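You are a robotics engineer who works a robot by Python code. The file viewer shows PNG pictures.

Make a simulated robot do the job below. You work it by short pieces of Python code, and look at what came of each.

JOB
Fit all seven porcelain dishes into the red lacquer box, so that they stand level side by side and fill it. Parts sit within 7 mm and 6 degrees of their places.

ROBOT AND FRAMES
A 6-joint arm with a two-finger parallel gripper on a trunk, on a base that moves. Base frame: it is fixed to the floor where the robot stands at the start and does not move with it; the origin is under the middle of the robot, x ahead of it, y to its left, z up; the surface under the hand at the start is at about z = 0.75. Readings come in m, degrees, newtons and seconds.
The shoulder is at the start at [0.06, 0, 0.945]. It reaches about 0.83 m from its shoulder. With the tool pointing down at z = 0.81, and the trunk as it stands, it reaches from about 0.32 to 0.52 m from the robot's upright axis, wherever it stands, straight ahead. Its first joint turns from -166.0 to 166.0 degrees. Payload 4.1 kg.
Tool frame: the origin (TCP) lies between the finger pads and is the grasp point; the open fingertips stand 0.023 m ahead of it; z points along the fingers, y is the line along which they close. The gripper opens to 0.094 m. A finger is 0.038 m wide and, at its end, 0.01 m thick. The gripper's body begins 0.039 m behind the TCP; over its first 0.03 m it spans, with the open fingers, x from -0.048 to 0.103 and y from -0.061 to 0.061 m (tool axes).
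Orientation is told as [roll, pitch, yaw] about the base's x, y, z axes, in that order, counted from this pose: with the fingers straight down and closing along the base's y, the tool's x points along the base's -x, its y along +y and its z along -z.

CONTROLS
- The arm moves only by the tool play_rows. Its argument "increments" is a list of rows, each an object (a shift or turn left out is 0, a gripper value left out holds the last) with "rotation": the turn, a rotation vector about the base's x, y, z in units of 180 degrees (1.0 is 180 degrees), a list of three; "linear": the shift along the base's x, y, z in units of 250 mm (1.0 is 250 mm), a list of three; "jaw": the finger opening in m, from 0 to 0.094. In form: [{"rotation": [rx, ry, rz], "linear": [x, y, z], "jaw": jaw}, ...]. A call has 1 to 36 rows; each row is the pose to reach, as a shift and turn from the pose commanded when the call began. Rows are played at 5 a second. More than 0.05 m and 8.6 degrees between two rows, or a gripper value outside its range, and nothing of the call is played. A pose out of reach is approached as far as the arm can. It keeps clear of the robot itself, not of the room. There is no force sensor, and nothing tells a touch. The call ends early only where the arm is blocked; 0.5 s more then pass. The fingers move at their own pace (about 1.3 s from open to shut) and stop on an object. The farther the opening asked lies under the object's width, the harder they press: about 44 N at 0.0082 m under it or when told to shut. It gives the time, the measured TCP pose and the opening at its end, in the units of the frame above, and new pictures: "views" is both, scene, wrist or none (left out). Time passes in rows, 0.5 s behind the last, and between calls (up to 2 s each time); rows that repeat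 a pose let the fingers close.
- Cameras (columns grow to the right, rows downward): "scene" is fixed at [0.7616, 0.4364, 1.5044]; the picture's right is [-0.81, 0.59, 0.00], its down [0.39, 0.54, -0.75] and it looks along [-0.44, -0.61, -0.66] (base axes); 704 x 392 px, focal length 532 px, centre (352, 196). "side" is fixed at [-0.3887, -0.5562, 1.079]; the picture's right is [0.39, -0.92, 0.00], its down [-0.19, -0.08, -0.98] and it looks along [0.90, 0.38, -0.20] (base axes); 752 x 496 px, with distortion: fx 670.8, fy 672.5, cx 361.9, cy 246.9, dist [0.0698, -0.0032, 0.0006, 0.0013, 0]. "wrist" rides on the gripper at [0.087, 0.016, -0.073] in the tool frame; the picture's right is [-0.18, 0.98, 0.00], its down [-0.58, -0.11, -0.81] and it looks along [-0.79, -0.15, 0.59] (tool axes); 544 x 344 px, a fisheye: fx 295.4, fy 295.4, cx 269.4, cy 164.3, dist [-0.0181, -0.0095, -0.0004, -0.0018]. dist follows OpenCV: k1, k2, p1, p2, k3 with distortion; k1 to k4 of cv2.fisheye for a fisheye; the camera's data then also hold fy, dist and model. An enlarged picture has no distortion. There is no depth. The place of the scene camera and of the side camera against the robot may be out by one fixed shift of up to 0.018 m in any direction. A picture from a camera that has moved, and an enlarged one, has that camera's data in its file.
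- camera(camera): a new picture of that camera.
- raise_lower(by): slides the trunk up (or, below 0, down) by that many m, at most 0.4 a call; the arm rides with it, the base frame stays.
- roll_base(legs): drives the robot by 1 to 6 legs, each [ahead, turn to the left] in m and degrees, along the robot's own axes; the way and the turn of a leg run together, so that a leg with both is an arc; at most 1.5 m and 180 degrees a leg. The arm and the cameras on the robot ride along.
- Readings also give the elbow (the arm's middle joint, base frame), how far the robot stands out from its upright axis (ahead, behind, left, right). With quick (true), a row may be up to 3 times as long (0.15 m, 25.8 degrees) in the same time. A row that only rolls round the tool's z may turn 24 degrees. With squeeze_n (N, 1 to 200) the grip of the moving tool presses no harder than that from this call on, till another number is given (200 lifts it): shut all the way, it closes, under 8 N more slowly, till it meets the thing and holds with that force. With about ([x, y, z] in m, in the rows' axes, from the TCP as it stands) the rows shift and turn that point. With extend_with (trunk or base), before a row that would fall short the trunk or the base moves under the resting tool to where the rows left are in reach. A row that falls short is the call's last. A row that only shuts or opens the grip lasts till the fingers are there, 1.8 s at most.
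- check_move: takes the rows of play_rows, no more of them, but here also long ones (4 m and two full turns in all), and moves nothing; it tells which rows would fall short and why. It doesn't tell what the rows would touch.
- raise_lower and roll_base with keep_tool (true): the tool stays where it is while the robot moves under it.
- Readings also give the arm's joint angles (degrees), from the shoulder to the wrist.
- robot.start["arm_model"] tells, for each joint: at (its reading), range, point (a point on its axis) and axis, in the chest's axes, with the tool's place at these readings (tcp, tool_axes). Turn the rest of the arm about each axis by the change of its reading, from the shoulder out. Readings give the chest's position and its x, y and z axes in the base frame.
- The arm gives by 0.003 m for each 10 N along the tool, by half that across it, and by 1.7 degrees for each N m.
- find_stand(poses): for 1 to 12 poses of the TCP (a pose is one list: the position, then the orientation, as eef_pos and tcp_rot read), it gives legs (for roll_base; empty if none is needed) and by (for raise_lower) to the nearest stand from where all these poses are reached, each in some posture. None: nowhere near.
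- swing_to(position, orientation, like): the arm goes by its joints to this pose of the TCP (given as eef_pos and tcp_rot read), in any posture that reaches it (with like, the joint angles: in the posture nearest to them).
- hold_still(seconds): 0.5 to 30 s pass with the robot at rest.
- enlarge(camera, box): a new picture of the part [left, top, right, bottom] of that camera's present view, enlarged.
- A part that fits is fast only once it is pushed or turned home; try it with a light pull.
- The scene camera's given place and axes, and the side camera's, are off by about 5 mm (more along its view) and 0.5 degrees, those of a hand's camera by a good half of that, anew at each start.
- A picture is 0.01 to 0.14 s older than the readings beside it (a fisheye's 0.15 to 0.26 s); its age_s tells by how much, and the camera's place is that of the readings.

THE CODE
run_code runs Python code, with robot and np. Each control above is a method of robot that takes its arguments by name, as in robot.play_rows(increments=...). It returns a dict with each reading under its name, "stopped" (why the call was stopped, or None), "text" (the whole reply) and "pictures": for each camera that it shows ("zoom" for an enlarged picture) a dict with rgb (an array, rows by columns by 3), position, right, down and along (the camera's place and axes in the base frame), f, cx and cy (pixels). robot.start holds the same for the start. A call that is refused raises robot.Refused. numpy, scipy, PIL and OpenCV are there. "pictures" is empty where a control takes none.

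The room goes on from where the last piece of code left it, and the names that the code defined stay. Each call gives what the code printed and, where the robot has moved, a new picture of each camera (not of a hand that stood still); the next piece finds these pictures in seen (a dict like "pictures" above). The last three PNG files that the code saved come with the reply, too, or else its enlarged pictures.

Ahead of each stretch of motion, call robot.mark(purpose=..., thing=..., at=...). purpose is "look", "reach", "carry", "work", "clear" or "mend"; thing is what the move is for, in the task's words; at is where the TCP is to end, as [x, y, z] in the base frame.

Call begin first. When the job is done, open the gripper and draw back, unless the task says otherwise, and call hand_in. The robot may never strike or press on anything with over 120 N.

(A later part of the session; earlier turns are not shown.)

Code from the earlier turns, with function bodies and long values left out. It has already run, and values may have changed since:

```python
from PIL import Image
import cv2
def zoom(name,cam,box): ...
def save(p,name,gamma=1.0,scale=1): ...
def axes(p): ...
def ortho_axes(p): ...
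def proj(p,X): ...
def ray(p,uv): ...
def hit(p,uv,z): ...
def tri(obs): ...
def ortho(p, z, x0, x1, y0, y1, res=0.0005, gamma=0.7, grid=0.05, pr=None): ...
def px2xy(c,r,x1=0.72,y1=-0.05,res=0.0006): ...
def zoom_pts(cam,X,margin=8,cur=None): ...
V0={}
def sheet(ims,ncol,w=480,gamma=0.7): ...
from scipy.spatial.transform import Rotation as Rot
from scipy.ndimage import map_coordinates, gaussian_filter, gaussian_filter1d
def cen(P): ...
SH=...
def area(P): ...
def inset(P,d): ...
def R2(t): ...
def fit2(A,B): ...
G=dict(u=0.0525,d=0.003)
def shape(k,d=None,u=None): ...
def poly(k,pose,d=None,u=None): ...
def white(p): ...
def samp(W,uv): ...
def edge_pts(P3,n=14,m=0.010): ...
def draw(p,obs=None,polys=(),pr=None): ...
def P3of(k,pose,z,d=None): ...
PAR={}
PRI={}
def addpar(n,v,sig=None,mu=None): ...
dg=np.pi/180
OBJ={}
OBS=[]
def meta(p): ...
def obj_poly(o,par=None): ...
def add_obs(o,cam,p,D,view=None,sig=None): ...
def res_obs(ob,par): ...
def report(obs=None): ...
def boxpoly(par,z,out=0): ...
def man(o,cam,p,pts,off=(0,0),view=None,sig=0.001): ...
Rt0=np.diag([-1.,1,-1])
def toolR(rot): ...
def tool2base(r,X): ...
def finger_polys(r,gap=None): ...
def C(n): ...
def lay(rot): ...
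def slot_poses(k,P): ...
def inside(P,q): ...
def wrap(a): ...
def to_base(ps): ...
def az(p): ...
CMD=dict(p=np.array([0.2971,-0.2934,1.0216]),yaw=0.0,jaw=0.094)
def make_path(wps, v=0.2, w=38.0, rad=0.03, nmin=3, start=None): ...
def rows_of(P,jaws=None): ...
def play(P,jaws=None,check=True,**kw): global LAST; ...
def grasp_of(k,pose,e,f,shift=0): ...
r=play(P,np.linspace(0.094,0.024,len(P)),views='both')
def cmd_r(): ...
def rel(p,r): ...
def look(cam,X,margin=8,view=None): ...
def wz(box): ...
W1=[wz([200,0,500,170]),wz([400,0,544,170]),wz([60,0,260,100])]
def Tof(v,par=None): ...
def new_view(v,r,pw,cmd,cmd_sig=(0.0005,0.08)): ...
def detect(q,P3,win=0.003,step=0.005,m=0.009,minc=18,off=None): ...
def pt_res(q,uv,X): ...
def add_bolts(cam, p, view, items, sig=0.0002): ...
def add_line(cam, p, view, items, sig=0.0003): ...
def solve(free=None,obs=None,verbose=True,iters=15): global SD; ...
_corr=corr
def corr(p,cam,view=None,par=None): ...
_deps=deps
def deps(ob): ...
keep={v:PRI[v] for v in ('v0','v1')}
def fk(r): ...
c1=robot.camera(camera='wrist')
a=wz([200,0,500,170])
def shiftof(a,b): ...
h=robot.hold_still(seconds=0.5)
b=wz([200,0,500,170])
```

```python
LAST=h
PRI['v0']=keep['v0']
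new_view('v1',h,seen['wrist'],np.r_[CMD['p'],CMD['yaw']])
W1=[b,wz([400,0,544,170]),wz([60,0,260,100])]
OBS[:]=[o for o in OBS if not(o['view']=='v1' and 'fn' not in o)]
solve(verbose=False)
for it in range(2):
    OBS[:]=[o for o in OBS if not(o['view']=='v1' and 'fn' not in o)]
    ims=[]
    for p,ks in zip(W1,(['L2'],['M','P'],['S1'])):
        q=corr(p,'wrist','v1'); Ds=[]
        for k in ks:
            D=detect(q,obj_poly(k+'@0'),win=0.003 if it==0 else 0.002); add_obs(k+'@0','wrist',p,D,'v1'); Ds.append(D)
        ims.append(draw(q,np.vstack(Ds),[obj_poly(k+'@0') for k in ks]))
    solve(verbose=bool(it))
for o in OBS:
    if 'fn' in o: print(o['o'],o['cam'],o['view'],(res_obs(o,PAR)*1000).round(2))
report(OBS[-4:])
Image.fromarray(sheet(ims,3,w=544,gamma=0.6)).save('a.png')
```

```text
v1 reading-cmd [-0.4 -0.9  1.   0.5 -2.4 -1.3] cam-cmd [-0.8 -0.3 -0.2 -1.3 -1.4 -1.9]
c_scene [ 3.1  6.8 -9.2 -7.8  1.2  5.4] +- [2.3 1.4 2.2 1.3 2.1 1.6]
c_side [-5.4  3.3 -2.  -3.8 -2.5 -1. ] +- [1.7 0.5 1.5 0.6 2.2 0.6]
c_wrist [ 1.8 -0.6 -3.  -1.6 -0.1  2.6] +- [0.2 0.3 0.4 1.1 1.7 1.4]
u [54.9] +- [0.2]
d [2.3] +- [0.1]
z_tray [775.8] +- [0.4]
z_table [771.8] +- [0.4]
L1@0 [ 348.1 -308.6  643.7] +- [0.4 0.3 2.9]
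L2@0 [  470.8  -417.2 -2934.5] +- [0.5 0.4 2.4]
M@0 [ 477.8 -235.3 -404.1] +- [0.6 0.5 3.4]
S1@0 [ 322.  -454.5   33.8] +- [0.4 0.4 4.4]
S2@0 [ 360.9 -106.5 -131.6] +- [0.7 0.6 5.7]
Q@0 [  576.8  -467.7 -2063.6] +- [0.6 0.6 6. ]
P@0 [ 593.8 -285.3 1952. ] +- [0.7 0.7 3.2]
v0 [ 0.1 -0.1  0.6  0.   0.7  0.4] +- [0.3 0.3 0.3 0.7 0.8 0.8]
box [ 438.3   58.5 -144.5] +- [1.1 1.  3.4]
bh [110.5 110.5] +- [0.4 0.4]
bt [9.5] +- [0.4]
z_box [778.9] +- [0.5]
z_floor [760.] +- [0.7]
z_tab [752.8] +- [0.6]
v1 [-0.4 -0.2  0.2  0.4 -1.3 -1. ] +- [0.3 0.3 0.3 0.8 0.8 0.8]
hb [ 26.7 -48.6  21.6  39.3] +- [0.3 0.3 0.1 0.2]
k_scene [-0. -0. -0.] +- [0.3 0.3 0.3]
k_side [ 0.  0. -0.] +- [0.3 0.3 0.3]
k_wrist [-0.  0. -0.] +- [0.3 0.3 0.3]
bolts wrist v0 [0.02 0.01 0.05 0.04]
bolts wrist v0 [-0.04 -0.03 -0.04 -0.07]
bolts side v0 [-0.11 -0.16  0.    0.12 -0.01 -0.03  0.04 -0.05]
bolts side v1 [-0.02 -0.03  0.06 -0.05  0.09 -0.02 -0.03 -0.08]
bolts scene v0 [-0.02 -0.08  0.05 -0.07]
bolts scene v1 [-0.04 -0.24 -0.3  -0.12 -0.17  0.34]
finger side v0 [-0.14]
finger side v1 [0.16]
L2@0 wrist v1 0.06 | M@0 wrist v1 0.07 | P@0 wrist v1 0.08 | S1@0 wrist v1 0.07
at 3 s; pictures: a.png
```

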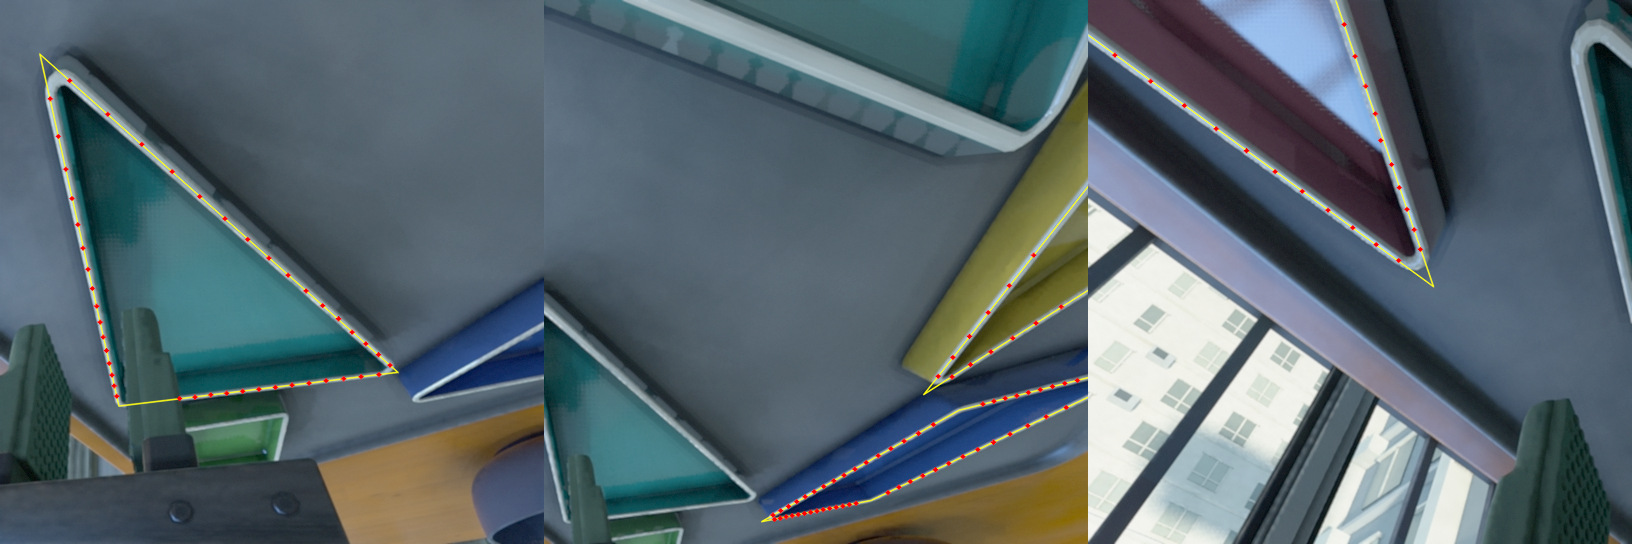

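```python
DEPTH=0.013
def pick(k,inst,e,f,shift=0,thing='',jaw_close=0.0):
    g,y=grasp_of(k,PAR[inst],e,f,shift); y=CMD['yaw']+wrap(y-CMD['yaw'])
    z=PAR[OBJ[inst][2]][0]-DEPTH+0.023
    print('grasp',g,y,z)
    robot.mark(purpose='reach',thing=thing,at=[g[0],g[1],z])
    P=make_path([(g[0],g[1],z+0.02,y),(g[0],g[1],z,y)],v=0.07,rad=0.008)
    P=np.vstack([P,P[-1]])
    return play(P,[None]*(len(P)-1)+[jaw_close])
r=pick('L2','L2@0',2,0,thing='large teal triangle dish')
```

```text
grasp [ 0.42353273 -0.44535945] -33.132681931788454 0.7857575475849226
8 rows; stopped: None t 5.6 pos [0.4237, -0.4471, 0.7863] rot [0.1, -0.1, -33.1] gap 0.0022 err mm [ 0.2 -1.7  0.5] yaw err 0.03 chest [0.0001, 0.0005, 0.9445] q [50.9, 52.2, 0.0, 69.2, 0.1, 58.5, -17.8]
at 6 s; pictures: scene, wrist, side
```

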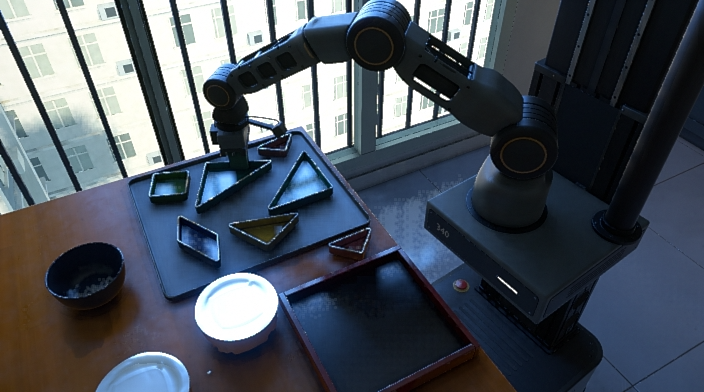

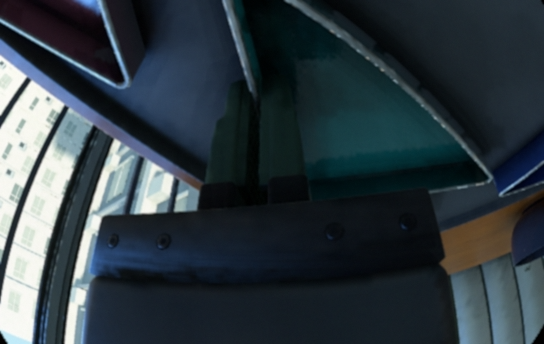

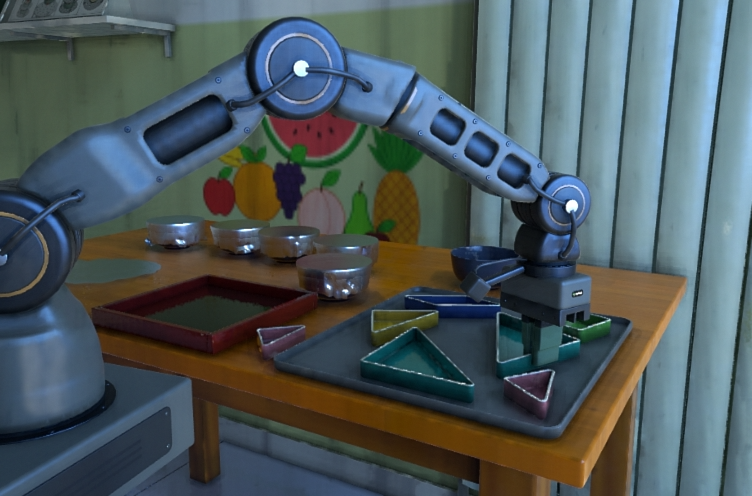

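```python
def held_poly(k,h,par):
    P=np.c_[poly(k,[0,0,h[5]],par['d'][0],par['u'][0]),np.zeros(len(SH[k[0]]))]
    return P@Rot.from_rotvec([h[3],h[4],0]).as_matrix().T+h[:3]
def held_obj(k,hn,v):
    def f(par):
        t,Rw=Tof(v,par); return held_poly(k,par[hn],par)@(Rw@Rt0).T+t
    OBJ[hn+':'+v]=('f',f,[hn,v,'u','d']); return hn+':'+v
def held_init(k,inst,hn,cmd):
    ps=PAR[inst]; a=cmd[3]*dg
    addpar(hn,np.r_[R2(-a)@(ps[:2]-cmd[:2]),PAR[OBJ[inst][2]][0]-cmd[2],0,0,ps[2]-a],[0.003]*3+[0.03]*3)
def measure(v,items,free,wins=(0.003,0.0015),show='a.png',w=544,ncol=3):
    # items: (camera, picture, [objects])
    tag=object()
    for win in wins:
        OBS[:]=[o for o in OBS if o.get('tag') is not tag]; n0=len(OBS); Ds=[]
        for cam,p,objs in items:
            q=corr(p,cam,v); dd=[np.zeros((0,4))]
            for o in objs:
                D=detect(q,obj_poly(o),win=win); dd.append(D)
                if len(D)>=4: add_obs(o,cam,p,D,v); OBS[-1]['tag']=tag
            Ds.append(np.vstack(dd))
        solve(free=free,obs=[o for o in OBS if any(n in free for n in deps(o))],verbose=win==wins[-1])
    print(' | '.join('%s %s n%d %.2f'%(o['o'],o['cam'],len(o['e']),1000*np.median(np.abs(res_obs(o,PAR)))) for o in OBS[n0:]))
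    if show:
        ims=[draw_safe(corr(p,cam,v),D,[obj_poly(o) for o in objs]) for (cam,p,objs),D in zip(items,Ds)]
        Image.fromarray(sheet(ims,ncol,w=w,gamma=0.6)).save(show)
def draw_safe(q,obs=None,polys=(),col=(255,255,0)):
    a=q['rgb'].copy()
    for P3 in polys:
        pts=np.vstack([np.linspace(P3[i],P3[(i+1)%len(P3)],30) for i in range(len(P3))])
        ok=(pts-q['position'])@q['along']>0.01; uv=np.round(np.clip(proj(q,pts)-0.5,-5000,5000)*16).astype(int)
        for i in range(len(pts)-1):
            if ok[i] and ok[i+1]: cv2.line(a,tuple(map(int,uv[i])),tuple(map(int,uv[i+1])),col,1,cv2.LINE_AA,4)
    if obs is not None:
        for o in obs: cv2.circle(a,(int((o[1]-.5)*16),int((o[2]-.5)*16)),30,(255,0,0),-1,cv2.LINE_AA,4)
    return a
def cur(): return np.r_[CMD['p'],CMD['yaw']]
def ext(P,dz=0.024): return np.vstack([P,P-[0,0,dz]])
new_view('v2',LAST,seen['wrist'],cur(),(0.0008,0.1))
held_init('L2','L2@0','L2h',cur()); print(PAR['L2h']*1000); o=held_obj('L2','L2h','v2')
items=[('wrist',wz([200,0,520,200]),[o]),('wrist',wz([0,0,260,120]),['S1@0']),('wrist',wz([440,80,544,200]),['P@0']),('side',look('side',ext(obj_poly(o))),[o]),('scene',look('scene',ext(obj_poly(o))),[o])]
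measure('v2',items,['v2','L2h'])
```

```text
v2 reading-cmd [ 0.2 -1.7  0.5  0.5 -2.4  0.6] cam-cmd [-0.1 -0.1  1.1  0.7 -1.7  1.7]
[   24.22082008    49.40508905   -10.             0.             0.         -2356.19449019]
v2 [-0.  -0.7  0.3  0.4 -1.3  0.6] +- [0.2 0.2 0.2 0.9 0.8 0.9]
L2h [   23.9    49.    -10.3    -1.     -0.2 -2359.5] +- [0.3 0.2 0.2 3.2 3.3 1.9]
L2h:v2 wrist n28 0.09 | S1@0 wrist n26 0.11 | P@0 wrist n23 0.02 | L2h:v2 side n34 0.05 | L2h:v2 scene n38 0.10
at 6 s; pictures: a.png
```

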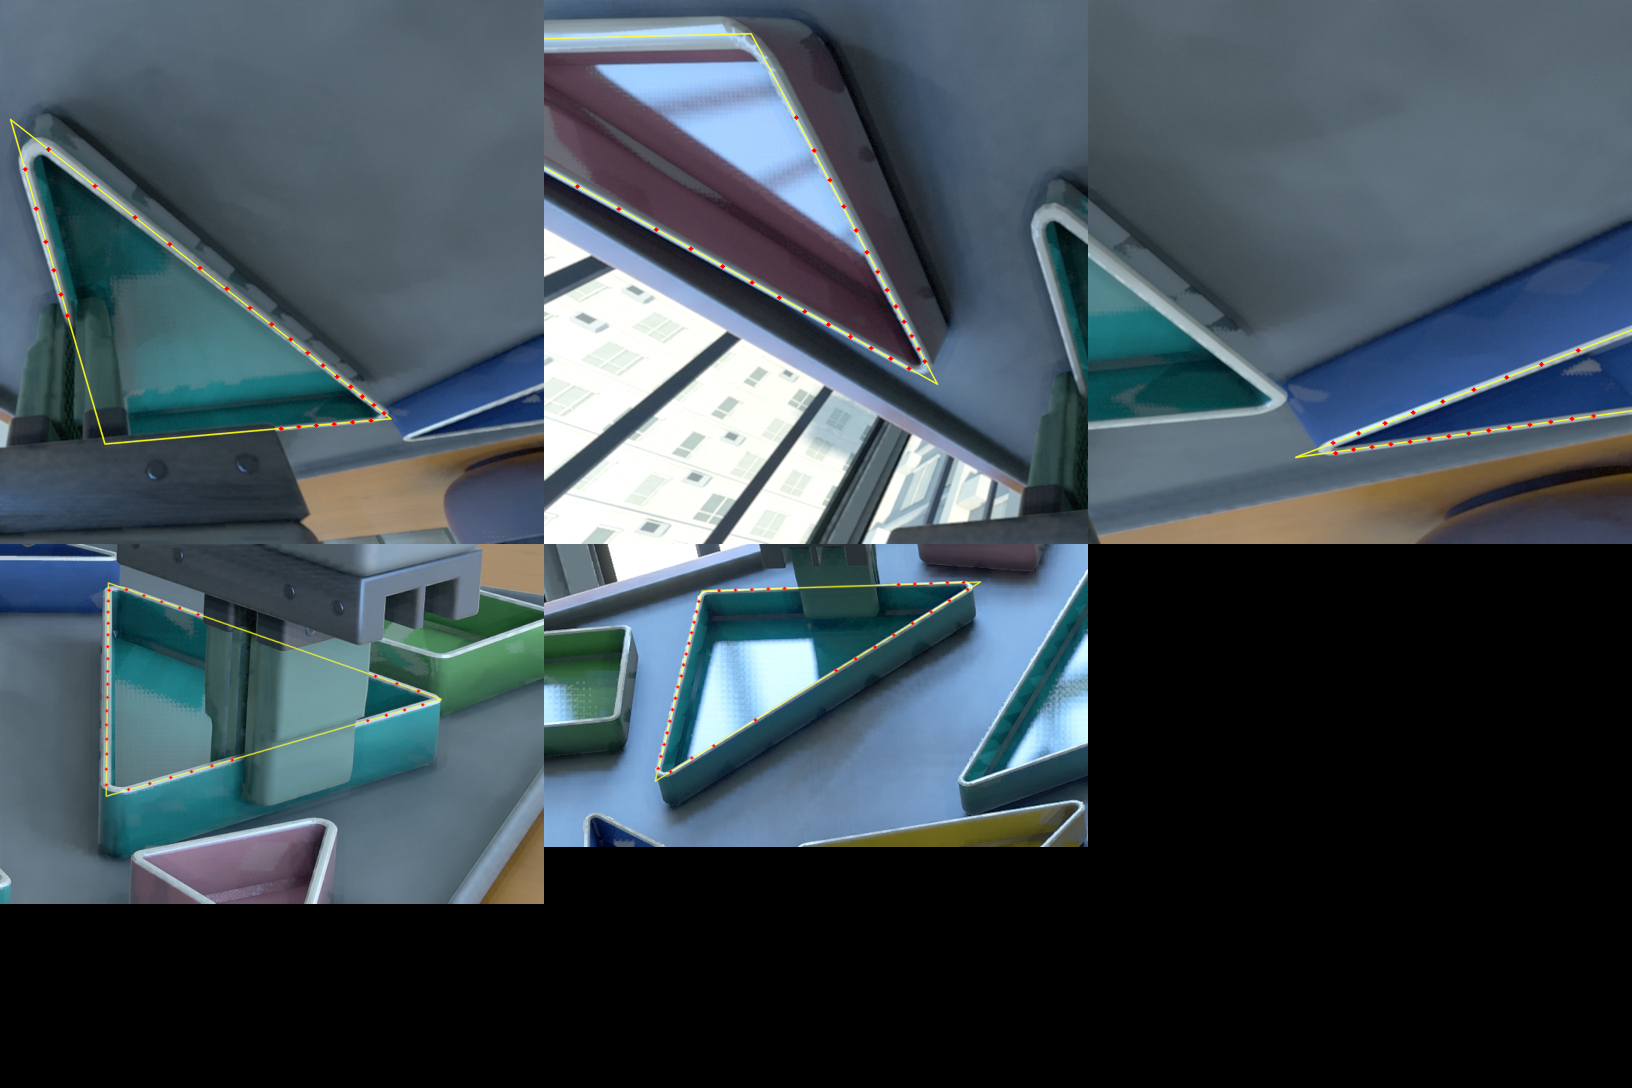

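```python
LY=lay(2)
BIAS={'A':(-0.8,-1.0),'B':(-1.0,-0.8),'M':(0.8,0.8),'Sa':(0.8,-2.2),'Q':(1.1,-1.2),'Sb':(0,-2.3),'P':(0,-1.15)}
def slot_base(sl,k,near_theta,extra=(0,0)):
    b=PAR['box']; c=[]
    for ps in slot_poses(k,LY[sl]):
        xy=ps[:2]*G['u']+(np.array(BIAS[sl])+extra)/1000
        c.append(np.r_[R2(b[2])@xy+b[:2],ps[2]+b[2]])
    return min(c,key=lambda t:abs(wrap(np.degrees(t[2]-near_theta))))
def z_in(): return PAR['z_floor'][0]+0.0218
def tcp_for(sl,k,hn,yaw_hint,extra=(0,0)):
    h=PAR[hn]; tp=slot_base(sl,k,yaw_hint*dg+h[5],extra)
    y=yaw_hint+wrap(np.degrees(tp[2]-h[5])-yaw_hint)
    return np.r_[tp[:2]-R2(y*dg)@h[:2],z_in()-h[2],y]
BOWL=np.array([0.614,-0.073])
def bowl_clear(P,k,hn):
    Pd=held_poly(k,PAR[hn],PAR); pts=np.vstack([np.linspace(Pd[i],Pd[(i+1)%len(Pd)],10) for i in range(len(Pd))])
    m=9
    for q in P:
        if q[2]+Pd[:,2].min()-0.022>0.83: continue
        m=min(m,np.linalg.norm(pts[:,:2]@R2(q[3]*dg).T+q[:2]-BOWL,axis=1).min()-0.072)
    return m
def carry_path(T,zc=0.85,hov=0.031,via=None,rad=0.03,v=0.2,w=38.):
    s=cur(); wp=[(s[0],s[1],zc,s[3])]+(via or [])+[(T[0],T[1],zc,T[3]),(T[0],T[1],T[2]+hov,T[3])]
    P=make_path(wp,rad=rad,v=v,w=w)
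    return np.vstack([P[:-1],P[-1]+(P[-2]-P[-1])*0.15,P[-1]])
T=tcp_for('A','L2','L2h',37,extra=(1.5,0)); print(T)
P=carry_path(T); print(len(P),bowl_clear(P,'L2','L2h')); print(P.round(3))
robot.mark(purpose='carry',thing='large teal triangle dish',at=T[:3].tolist())
r=play(P)
```

```text
[ 0.376775    0.0144308   0.79205624 36.91046022]
18 0.06070180517158204
[[  0.424  -0.445   0.792 -33.133]
 [  0.424  -0.445   0.81  -33.133]
 [  0.423  -0.44    0.84  -32.288]
 [  0.419  -0.404   0.85  -26.894]
 [  0.415  -0.366   0.85  -21.056]
 [  0.412  -0.328   0.85  -15.218]
 [  0.408  -0.289   0.85   -9.381]
 [  0.404  -0.251   0.85   -3.543]
 [  0.4    -0.213   0.85    2.295]
 [  0.396  -0.174   0.85    8.133]
 [  0.392  -0.136   0.85   13.971]
 [  0.388  -0.098   0.85   19.809]
 [  0.384  -0.06    0.85   25.646]
 [  0.38   -0.021   0.85   31.472]
 [  0.377   0.009   0.846  36.06 ]
 [  0.377   0.014   0.829  36.91 ]
 [  0.377   0.014   0.824  36.91 ]
 [  0.377   0.014   0.823  36.91 ]]
18 rows; stopped: None t 9.5 pos [0.3765, 0.0131, 0.8226] rot [-0.3, 0.2, 37.1] gap 0.0022 err mm [-0.3 -1.3 -0.5] yaw err 0.19 chest [0.0002, 0.0007, 0.9445] q [-2.7, 9.1, 0.0, 134.1, -0.5, 36.8, -33.9]
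at 9 s; pictures: scene, wrist, side
```

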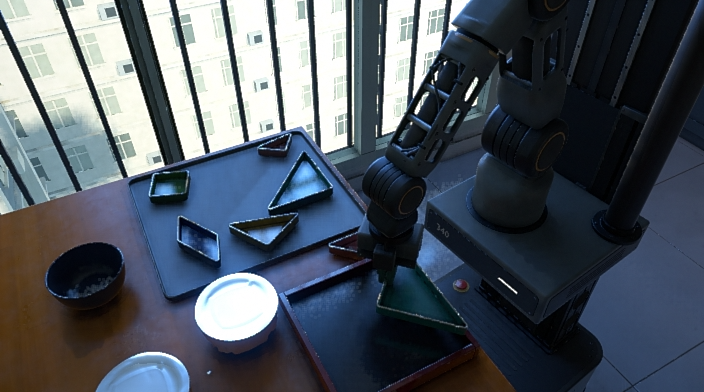

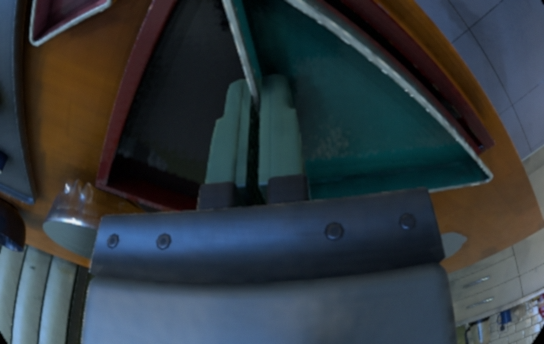

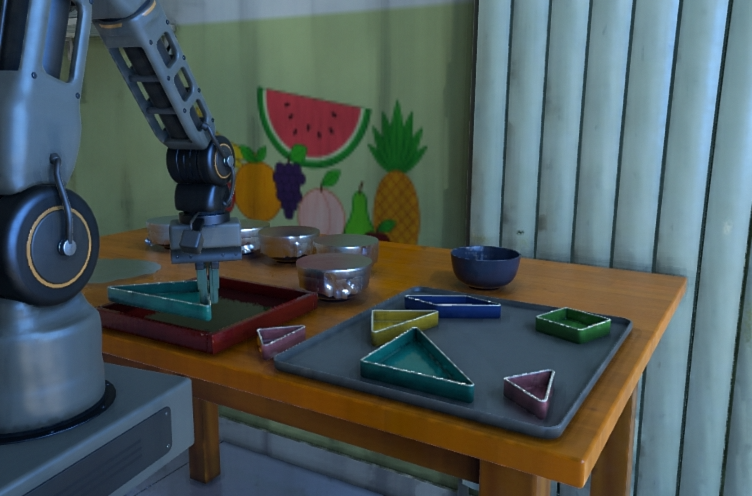

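```python
new_view('v3',LAST,seen['wrist'],cur(),(0.001,0.25))
addpar('L2h2',PAR['L2h'],[0.001]*3+[0.02]*3); o=held_obj('L2','L2h2','v3')
Wb=[wz([200,0,520,200]),wz([20,0,230,220]),wz([400,60,520,200]),wz([20,0,130,60])]
items=[('wrist',Wb[0],[o]),('wrist',Wb[2],[o]),('wrist',Wb[3],['S2@0']),('side',look('side',ext(obj_poly(o))),[o]),('scene',look('scene',ext(obj_poly(o))),[o])]
measure('v3',items,['v3','L2h2'])
Image.fromarray(sheet([draw_safe(corr(p,'wrist','v3'),None,[obj_poly('box_in'),obj_poly('box_out')]) for p in Wb[:3]],2,w=800,gamma=0.5)).save('b.png')
```

```text
v3 reading-cmd [-0.3 -1.3 -0.5 -6.3 -0.4  3.3] cam-cmd [ 0.7  0.7  0.7 -6.4 -1.3  3.6]
v3 [ 0.1 -0.5 -0.2 -6.6 -0.6  2. ] +- [0.2 0.2 0.2 1.  1.2 1. ]
L2h2 [   23.8    49.3   -10.7    -2.7    -0.5 -2358. ] +- [0.2 0.2 0.2 3.2 2.9 2. ]
L2h2:v3 wrist n28 0.17 | L2h2:v3 wrist n16 0.07 | S2@0 wrist n26 0.19 | L2h2:v3 side n45 0.04 | L2h2:v3 scene n33 0.28
at 9 s; pictures: a.png, b.png
```

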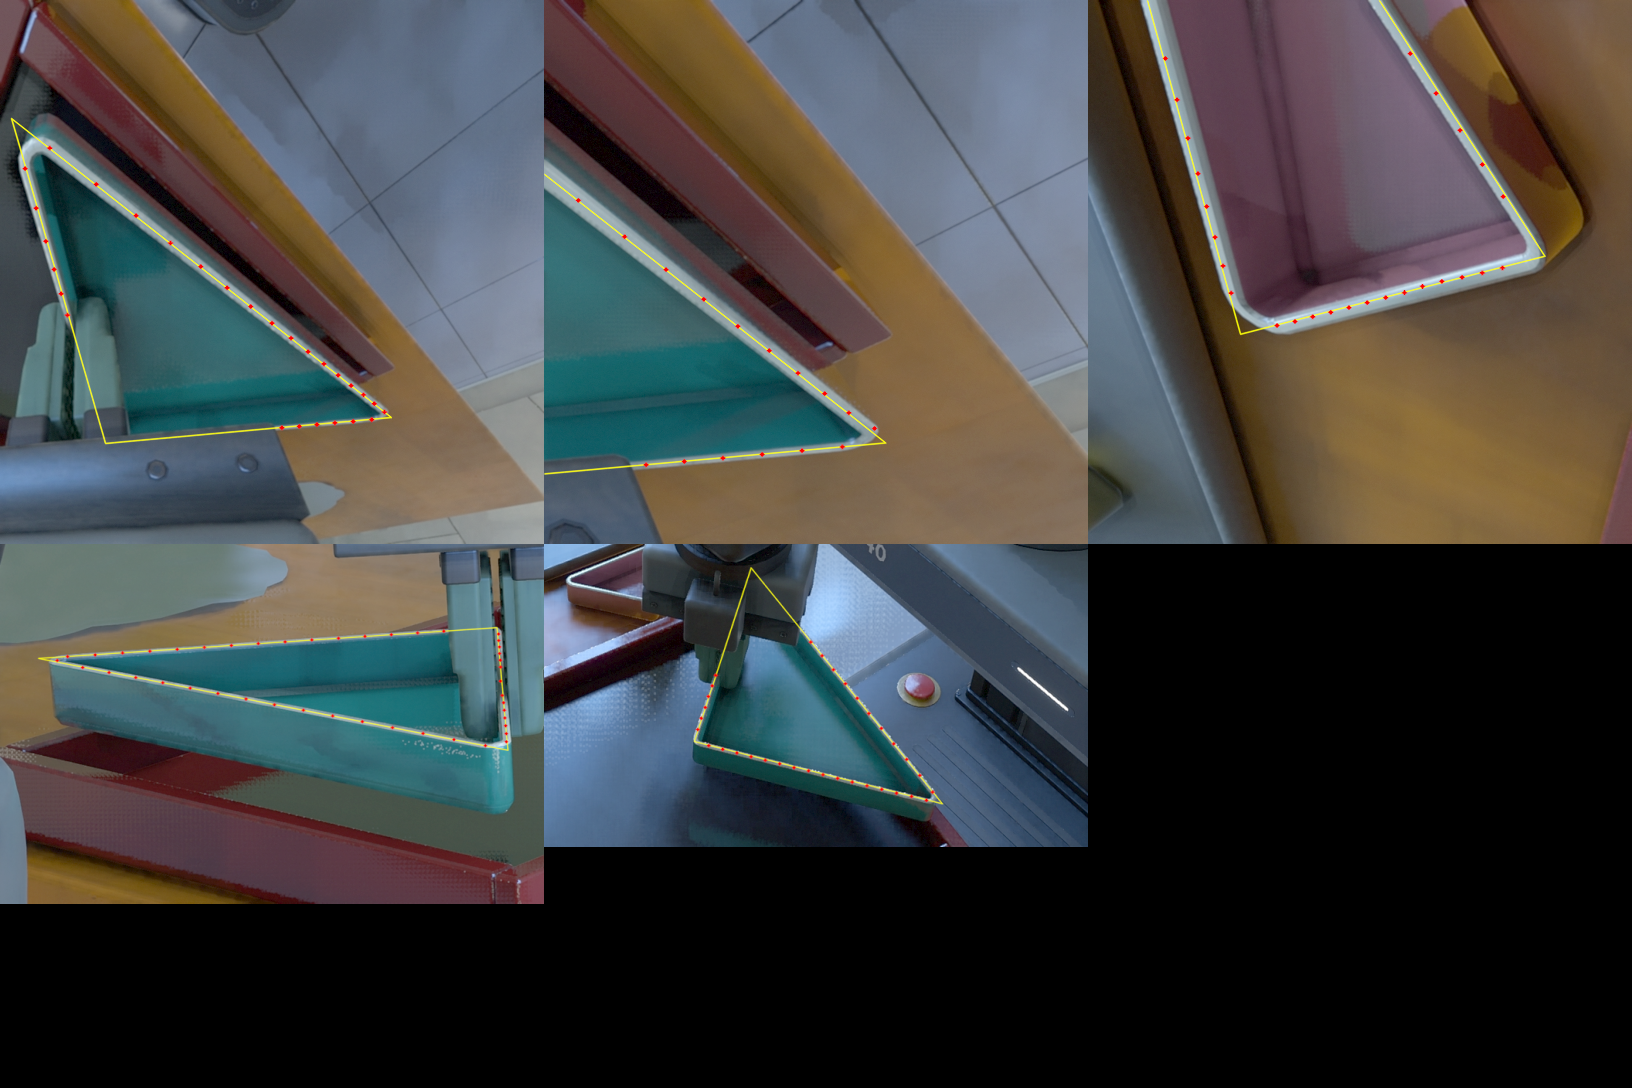

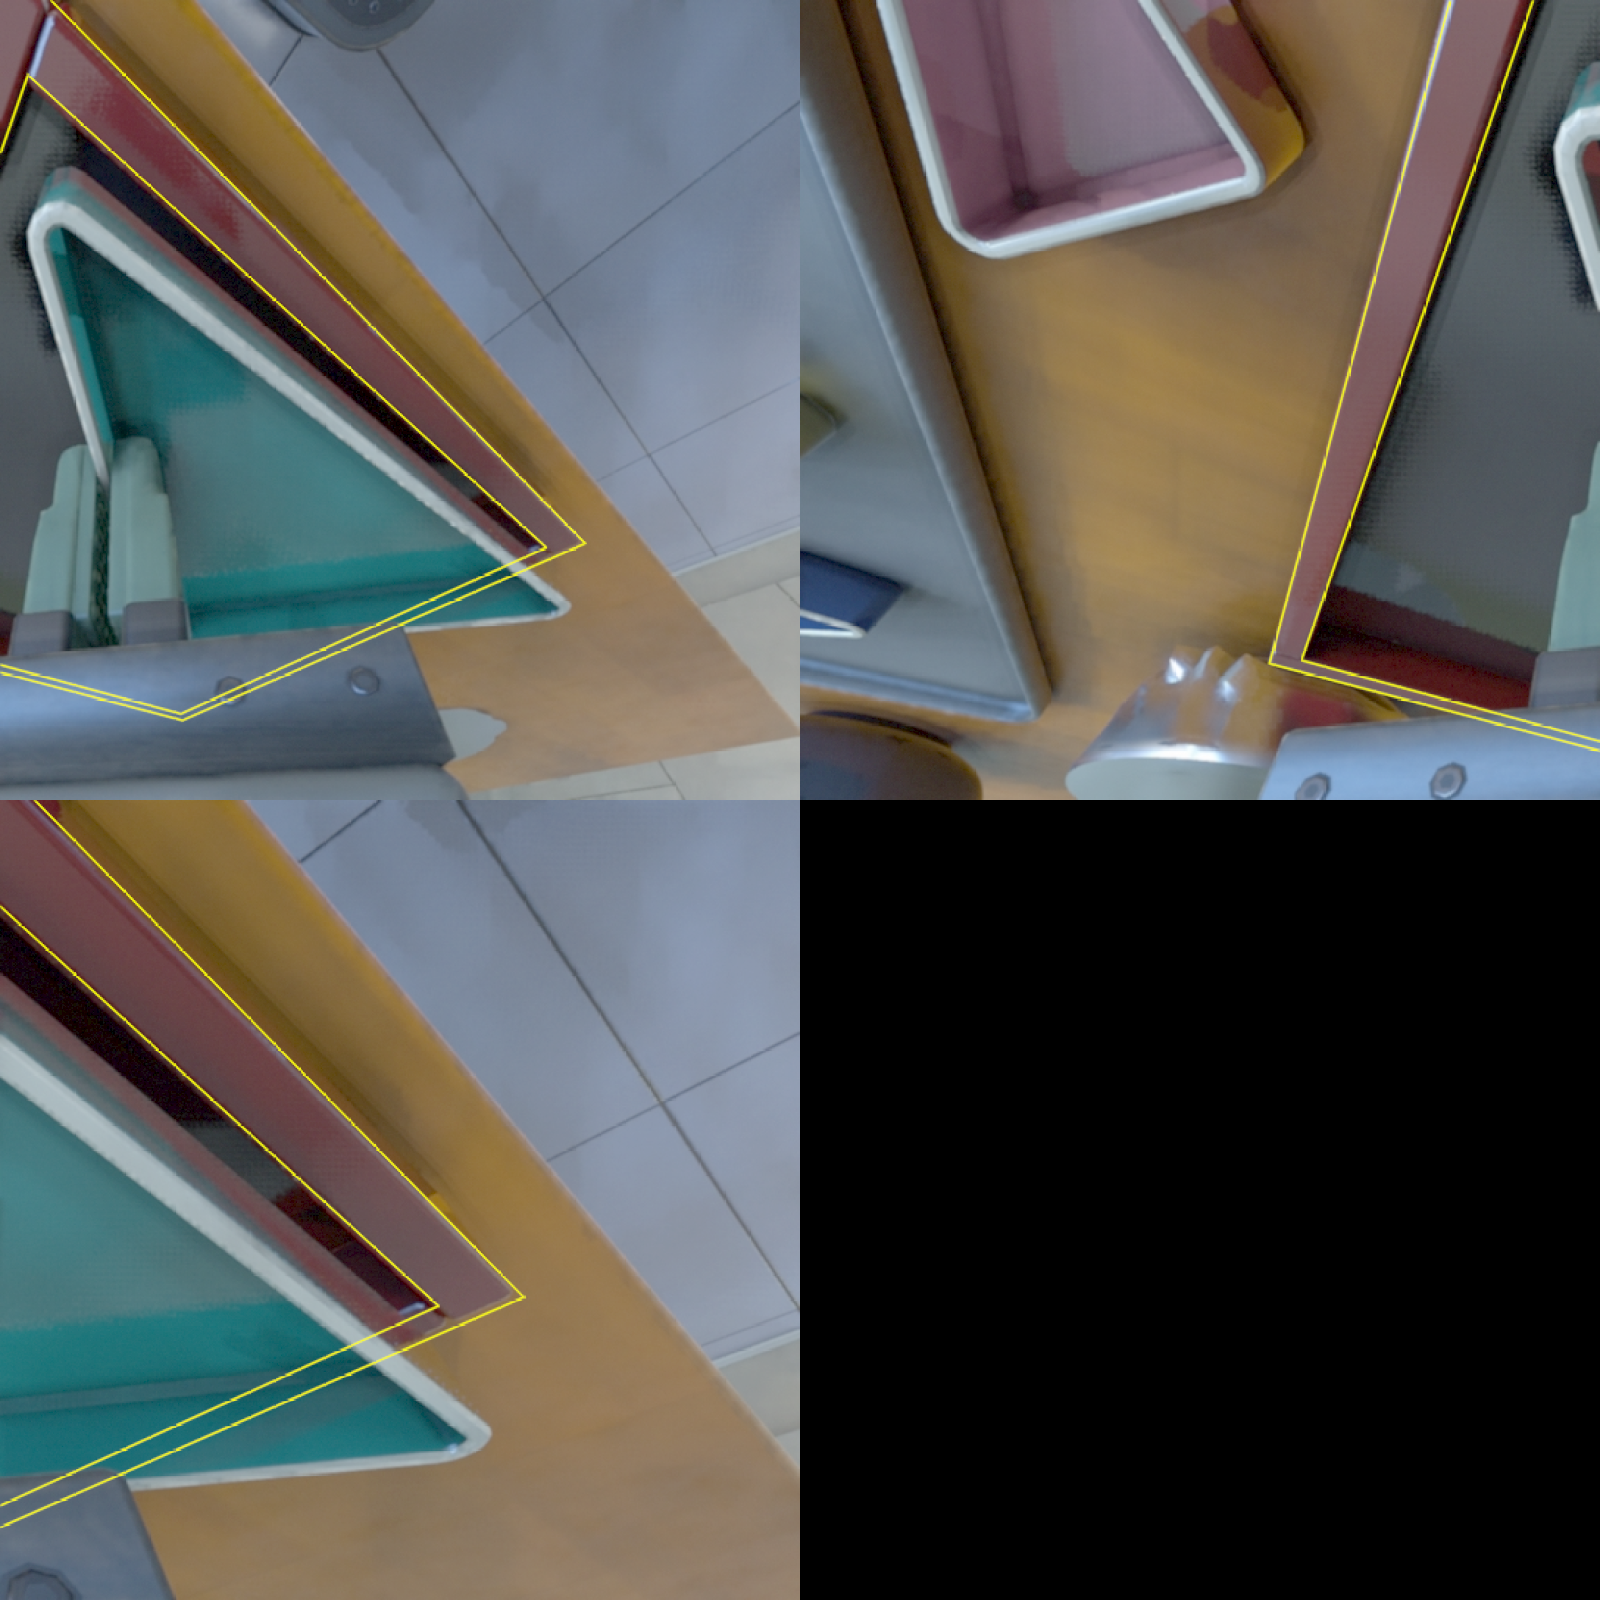

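```python
def detect_step(q,P3,edges,win=0.0012,step=0.008,m=0.012,minc=10):
    I=q['rgb'].astype(np.float32); obs=[]; s=np.arange(-(win+0.001),win+0.001,0.00005)
    for i in edges:
        a,b=P3[i],P3[(i+1)%len(P3)]; L=np.linalg.norm(b-a); t=(b-a)/L
        for l in np.arange(m,L-m,step):
            X=a+l*t; d=X-q['position']
            if d@q['along']<0.02: continue
            n=np.cross(d,t); n/=np.linalg.norm(n)
            pf=np.mean([[samp(I[...,c],proj(q,X+s[:,None]*n+e*t)) for c in range(3)] for e in (-.0015,-.0007,0,.0007,.0015)],0)
            if np.isnan(pf).any(): continue
            gr=np.linalg.norm(gaussian_filter1d(pf,4,axis=1,order=1),axis=0); j=np.argmax(np.where(np.abs(s)<win,gr,-1))
            if gr[j]*12<minc or abs(s[j])>win-0.0001: continue
            obs.append((i,*proj(q,X+s[j]*n),0))
    return np.array(obs).reshape(-1,4)
def add_box(cam,p,v,spec):
    q=corr(p,cam,v); out=[]
    for o,edges in spec:
        D=detect_step(q,obj_poly(o),edges); add_obs(o,cam,p,D,v,sig=0.001)
        if len(D): print(o,edges,len(D),[(e,(1000*np.median(res_obs(OBS[-1],PAR)[OBS[-1]['e']==e])).round(2)) for e in edges if (OBS[-1]['e']==e).any()])
add_box('wrist',Wb[0],'v3',[('box_in',[3]),('box_out',[3])])
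add_box('wrist',Wb[1],'v3',[('box_in',[0]),('box_out',[0])])
solve(verbose=['c_scene','c_side','c_wrist','u','d','box','bh','bt','z_box','z_floor','z_tray','z_table','v1','v2','v3','L2h','L2h2']); report(OBS[-9:])
def outline(k,pose,o=0.00075,rc=0.004):
    Pi=poly(k,pose,o+rc); E=np.roll(Pi,-1,0)-Pi; an=np.arctan2(-E[:,0],E[:,1]); pts=[]
    for i in range(len(Pi)):
        a0=an[i-1]; da=(an[i]-a0)%(2*np.pi)
        pts+=[Pi[i]+rc*np.array([np.cos(a0+da*t),np.sin(a0+da*t)]) for t in np.linspace(0,1,9)]
    return np.array(pts)
def sep(A,B):
    best=-9
    for P,Q in ((A,B),(B,A)):
        E=np.roll(P,-1,0)-P; L=np.linalg.norm(E,axis=1); ok=L>1e-7; N=np.c_[E[:,1],-E[:,0]][ok]/L[ok,None]
        best=max(best,((Q@N.T).min(0)-(P[ok]*N).sum(1)).max())
    return best
PLACED={}
def clear(k,pose):
    A=outline(k,pose); b=PAR['box']; L=(A-b[:2])@R2(b[2]); h=PAR['bh']-0.0002
    d={'-x':h[0]+L[:,0].min(),'+x':h[0]-L[:,0].max(),'-y':h[1]+L[:,1].min(),'+y':h[1]-L[:,1].max()}
    for sl,(kk,inst) in PLACED.items():
        if kk!=k: d[sl]=sep(A,outline(kk,PAR[inst]))
    return {a:round(float(v)*1000,1) for a,v in d.items() if v<0.012}
def held_pose(k,o):
    P=obj_poly(o); ps,_=fit2(shape(k),P[:,:2]); return ps,P[:,2]
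def status(sl,k,o):
    ps,zs=held_pose(k,o); tp=slot_base(sl,k,ps[2]); b=PAR['box']
    print('offset from target (box axes) mm',((ps[:2]-tp[:2])@R2(b[2])*1000).round(2),'deg',round(wrap(np.degrees(ps[2]-tp[2])),2),'corner z above seated',((zs-z_in())*1000).round(1),'clear',clear(k,ps),'at target',clear(k,tp))
    return ps,zs,tp
ps,zs,tp=status('A','L2',o)
```

```text
box_in [3] 24 [(3, np.float64(0.8))]
box_out [3] 27 [(3, np.float64(0.75))]
box_in [0] 21 [(0, np.float64(-0.45))]
box_out [0] 26 [(0, np.float64(-0.45))]
c_scene [ 3.3  6.1 -8.9 -8.3  1.   5.6] +- [1.4 1.2 1.3 1.2 1.4 1. ]
c_side [-5.6  3.1 -1.9 -3.8 -2.2 -0.8] +- [1.1 0.5 0.8 0.6 1.3 0.5]
c_wrist [ 1.9 -0.5 -3.  -1.2 -1.1  2.9] +- [0.1 0.3 0.3 1.  1.2 0.8]
u [55.] +- [0.2]
d [2.4] +- [0.1]
z_tray [776.] +- [0.3]
z_table [772.] +- [0.3]
box [ 438.6   58.2 -143.2] +- [0.5 0.5 2. ]
bh [110.1 110.4] +- [0.3 0.3]
bt [9.7] +- [0.2]
z_box [779.2] +- [0.4]
z_floor [760.3] +- [0.7]
v1 [-0.4 -0.2  0.3  0.3 -1.5 -0.9] +- [0.2 0.2 0.2 0.8 0.7 0.8]
v2 [-0.  -0.7  0.4  0.5 -1.4  0.7] +- [0.3 0.2 0.2 1.  0.9 0.9]
L2h [   24.     49.    -10.3    -1.4     0.2 -2360.2] +- [0.4 0.3 0.3 3.3 3.3 2.2]
v3 [ 0.1 -0.3 -0.  -6.5 -0.6  2.4] +- [0.3 0.3 0.3 1.  1.2 1. ]
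L2h2 [   23.7    49.2   -10.6    -2.8    -0.  -2359.1] +- [0.4 0.3 0.3 3.3 3.  2.3]
L2h2:v3 wrist v3 0.12 | L2h2:v3 wrist v3 0.05 | S2@0 wrist v3 0.22 | L2h2:v3 side v3 0.04 | L2h2:v3 scene v3 0.24 | box_in wrist v3 0.13 | box_out wrist v3 0.38 | box_in wrist v3 0.19 | box_out wrist v3 0.04
offset from target (box axes) mm [ 1.12 -0.16] deg 0.08 corner z above seated [30.3 29.1 30.8] clear {'-x': 0.9, '-y': 6.6, '+y': 9.0} at target {'-x': -0.1, '-y': 6.8, '+y': 8.8}
at 9 s; pictures: none, as the robot has not moved
```

```python
for p,v,oo in ((Wb[0],'v3',o),(Wb[3],'v3','S2@0'),(W1[0],'v1','L2@0'),(V0['L1','wrist'],'v0','L1@0'),(V0['M','wrist'],'v0','M@0'),(V0['S1','wrist'],'v0','S1@0')):
    q=corr(p,'wrist',v); P3=obj_poly(oo); D=detect(q,P3,win=0.0015)
    for e in range(len(P3)):
        m=D[:,0]==e
        if m.sum()<3: continue
        a,b=P3[e],P3[(e+1)%len(P3)]; n=np.cross(a-q['position'],b-a); n/=np.linalg.norm(n)
        print(oo,e,'view lean deg',round(np.degrees(np.arcsin(n[2]))),'width',(np.median(D[m,3])*1000).round(2))
q=corr(Wb[3],'wrist','v3'); O=outline('S2',PAR['S2@0'],0.001,0.004)
save(draw_safe(q,None,[np.c_[O,np.full(len(O),PAR['z_table'][0]-dz)] for dz in (0.0005,0.0195)]),'a.png',0.6,2)
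q=corr(V0['S2','side'],'side')
save(draw_safe(q,None,[np.c_[O,np.full(len(O),PAR['z_table'][0]-dz)] for dz in (0.0005,0.0195)]),'b.png',0.6,2)
```

```text
L2h2:v3 0 view lean deg 62 width 2.19
L2h2:v3 1 view lean deg -16 width 2.93
L2h2:v3 2 view lean deg 13 width 2.39
S2@0 0 view lean deg -33 width 1.71
S2@0 1 view lean deg 35 width 1.76
S2@0 2 view lean deg 12 width 2.63
L2@0 0 view lean deg 51 width 2.19
L2@0 1 view lean deg -10 width 2.42
L2@0 2 view lean deg 8 width 2.55
L1@0 1 view lean deg 24 width 2.41
L1@0 2 view lean deg 6 width 2.84
M@0 0 view lean deg -5 width 2.54
M@0 1 view lean deg -20 width 2.9
M@0 2 view lean deg 43 width 2.54
S1@0 0 view lean deg -30 width 2.41
S1@0 1 view lean deg 32 width 1.72
S1@0 2 view lean deg -5 width 2.43
at 9 s; pictures: a.png, b.png
```

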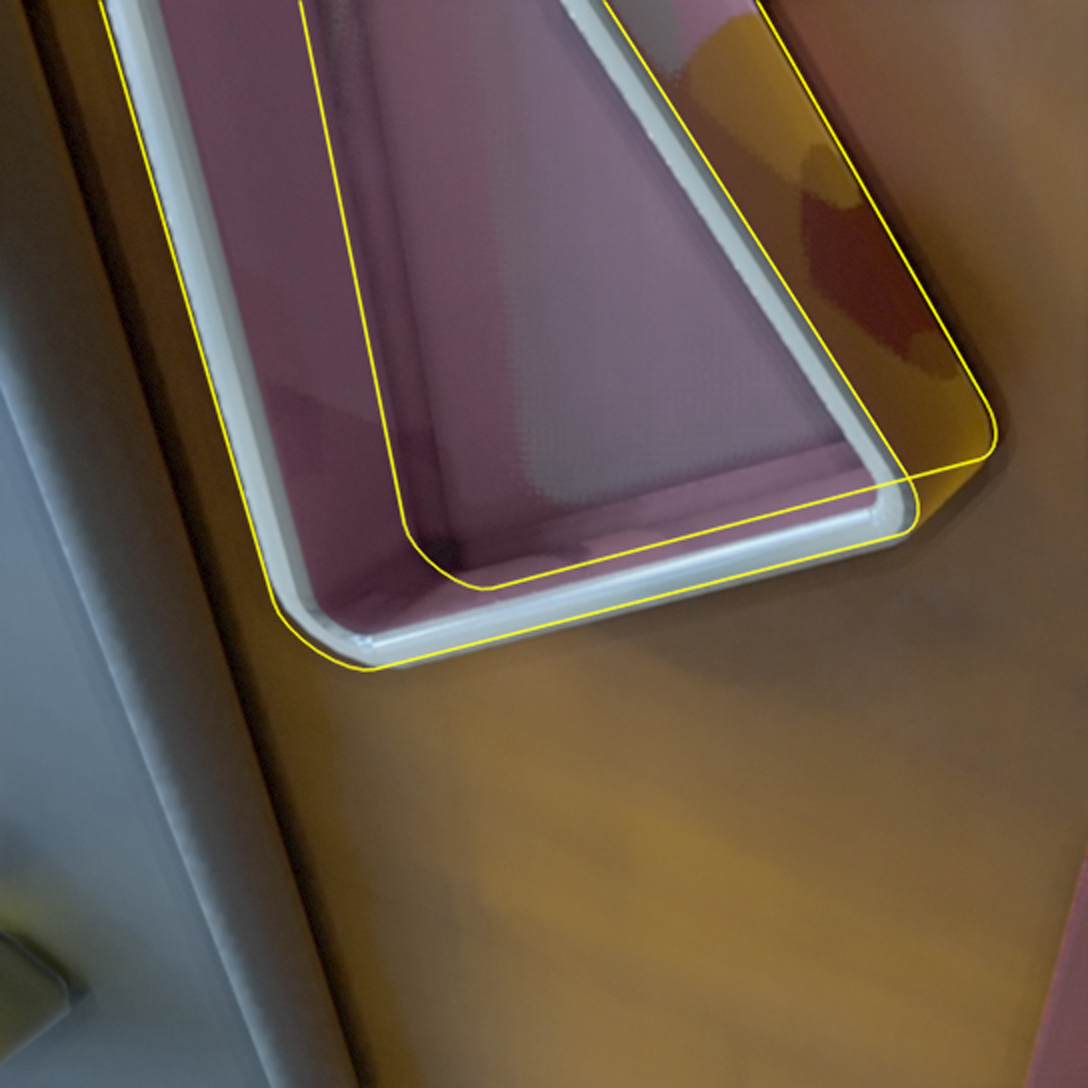

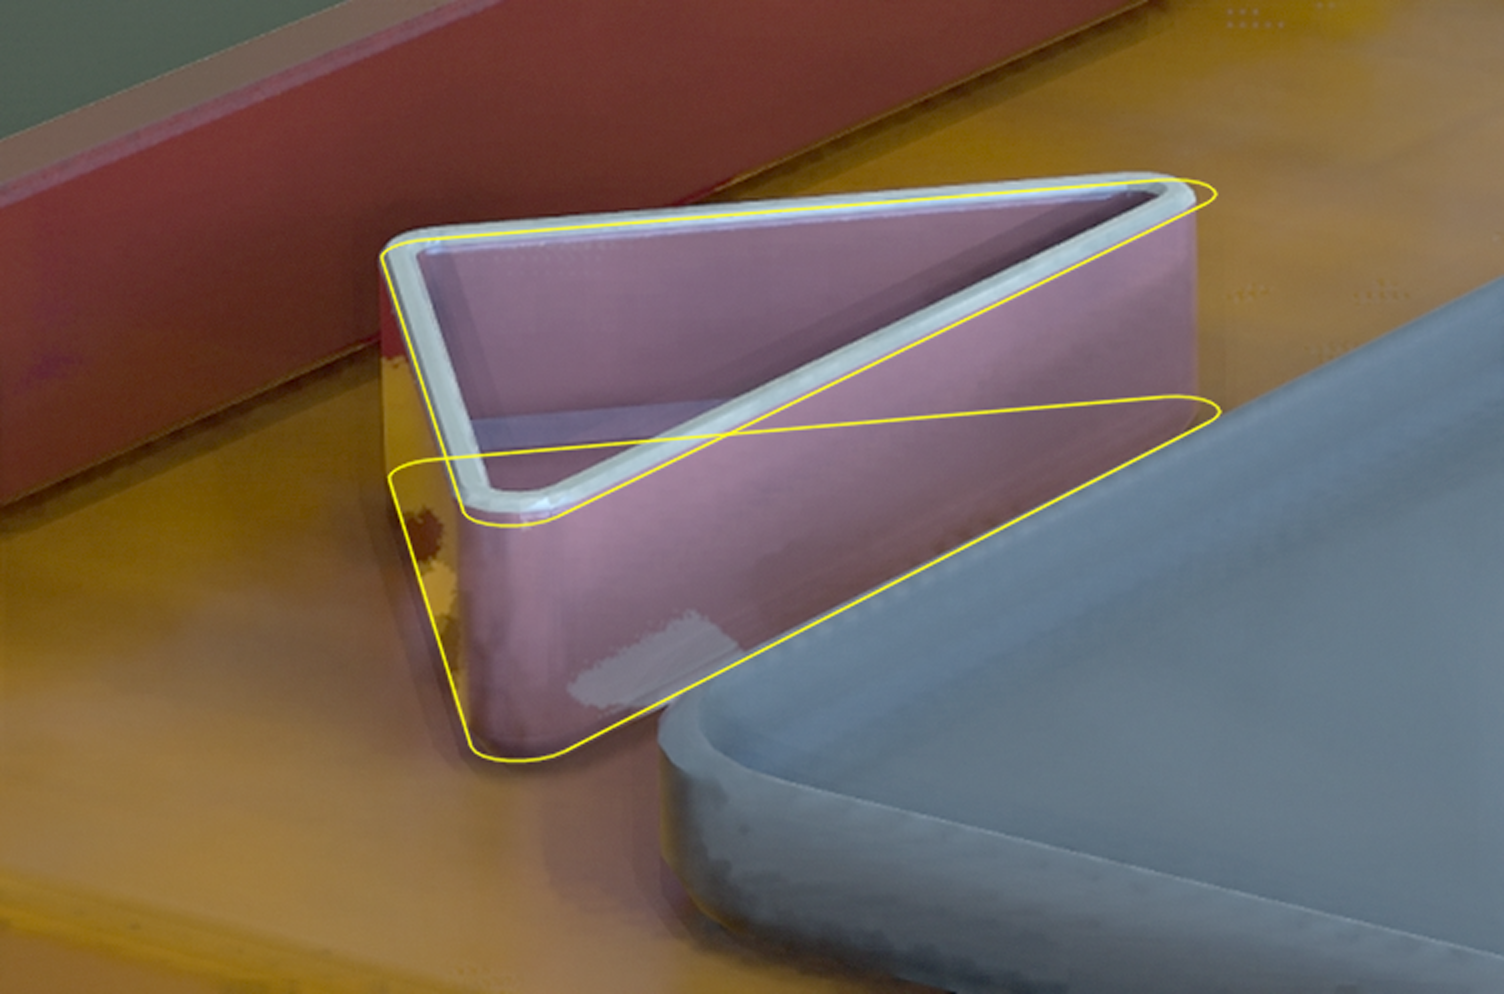

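```python
outline.__defaults__=(0.001,0.0045)
BIAS.update({'A':(-0.4,-1.0),'B':(-1.0,-0.4),'M':(0.4,0.4),'Sa':(0.4,-2.2),'Q':(1.1,-1.2),'Sb':(0,-2.3),'P':(0,-1.65)})
def goal_from(sl,k,o,tp=None):
    ps,zs=held_pose(k,o)
    if tp is None: tp=slot_base(sl,k,ps[2])
    dth=wrap(np.degrees(tp[2]-ps[2])); s=cur()
    return np.r_[tp[:2]-R2(dth*dg)@(ps[:2]-s[:2]),s[2]-(zs.mean()-z_in()),s[3]+dth]
def lower(sl,k,o,away=(0,0),thing='',press=0.0004,tp=None):
    T=goal_from(sl,k,o,tp); a=R2(PAR['box'][2])@np.array(away)/1000; s=cur(); h=s[2]-T[2]
    prof=[(h-0.002,1),(h-0.006,1),(0.020,1),(0.0155,1),(0.011,0.9),(0.007,0.6),(0.0035,0.25),(0.0012,0),(-press,0),(-press,0)]
    P=np.array([(T[0]+a[0]*f,T[1]+a[1]*f,T[2]+z,T[3]) for z,f in prof])
    P[0,[0,1,3]]=0.3*s[[0,1,3]]+0.7*P[0,[0,1,3]]
    print('goal',T,'from',s)
    robot.mark(purpose='carry',thing=thing,at=T[:3].tolist())
    return play(P)
r=lower('A','L2',o,away=(1.6,0),thing='large teal triangle dish')
```

```text
goal [ 0.37600864  0.01467764  0.79301756 36.8256568 ] from [ 0.376775    0.0144308   0.82305624 36.91046022]
10 rows; stopped: None t 11.5 pos [0.3749, 0.0137, 0.7923] rot [0.2, 0.0, 37.0] gap 0.0022 err mm [-1.1 -1.  -0.3] yaw err 0.17 chest [0.0001, 0.0007, 0.9445] q [-2.4, 14.0, 0.0, 134.8, 0.4, 31.3, -34.9]
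at 12 s; pictures: scene, wrist, side
```

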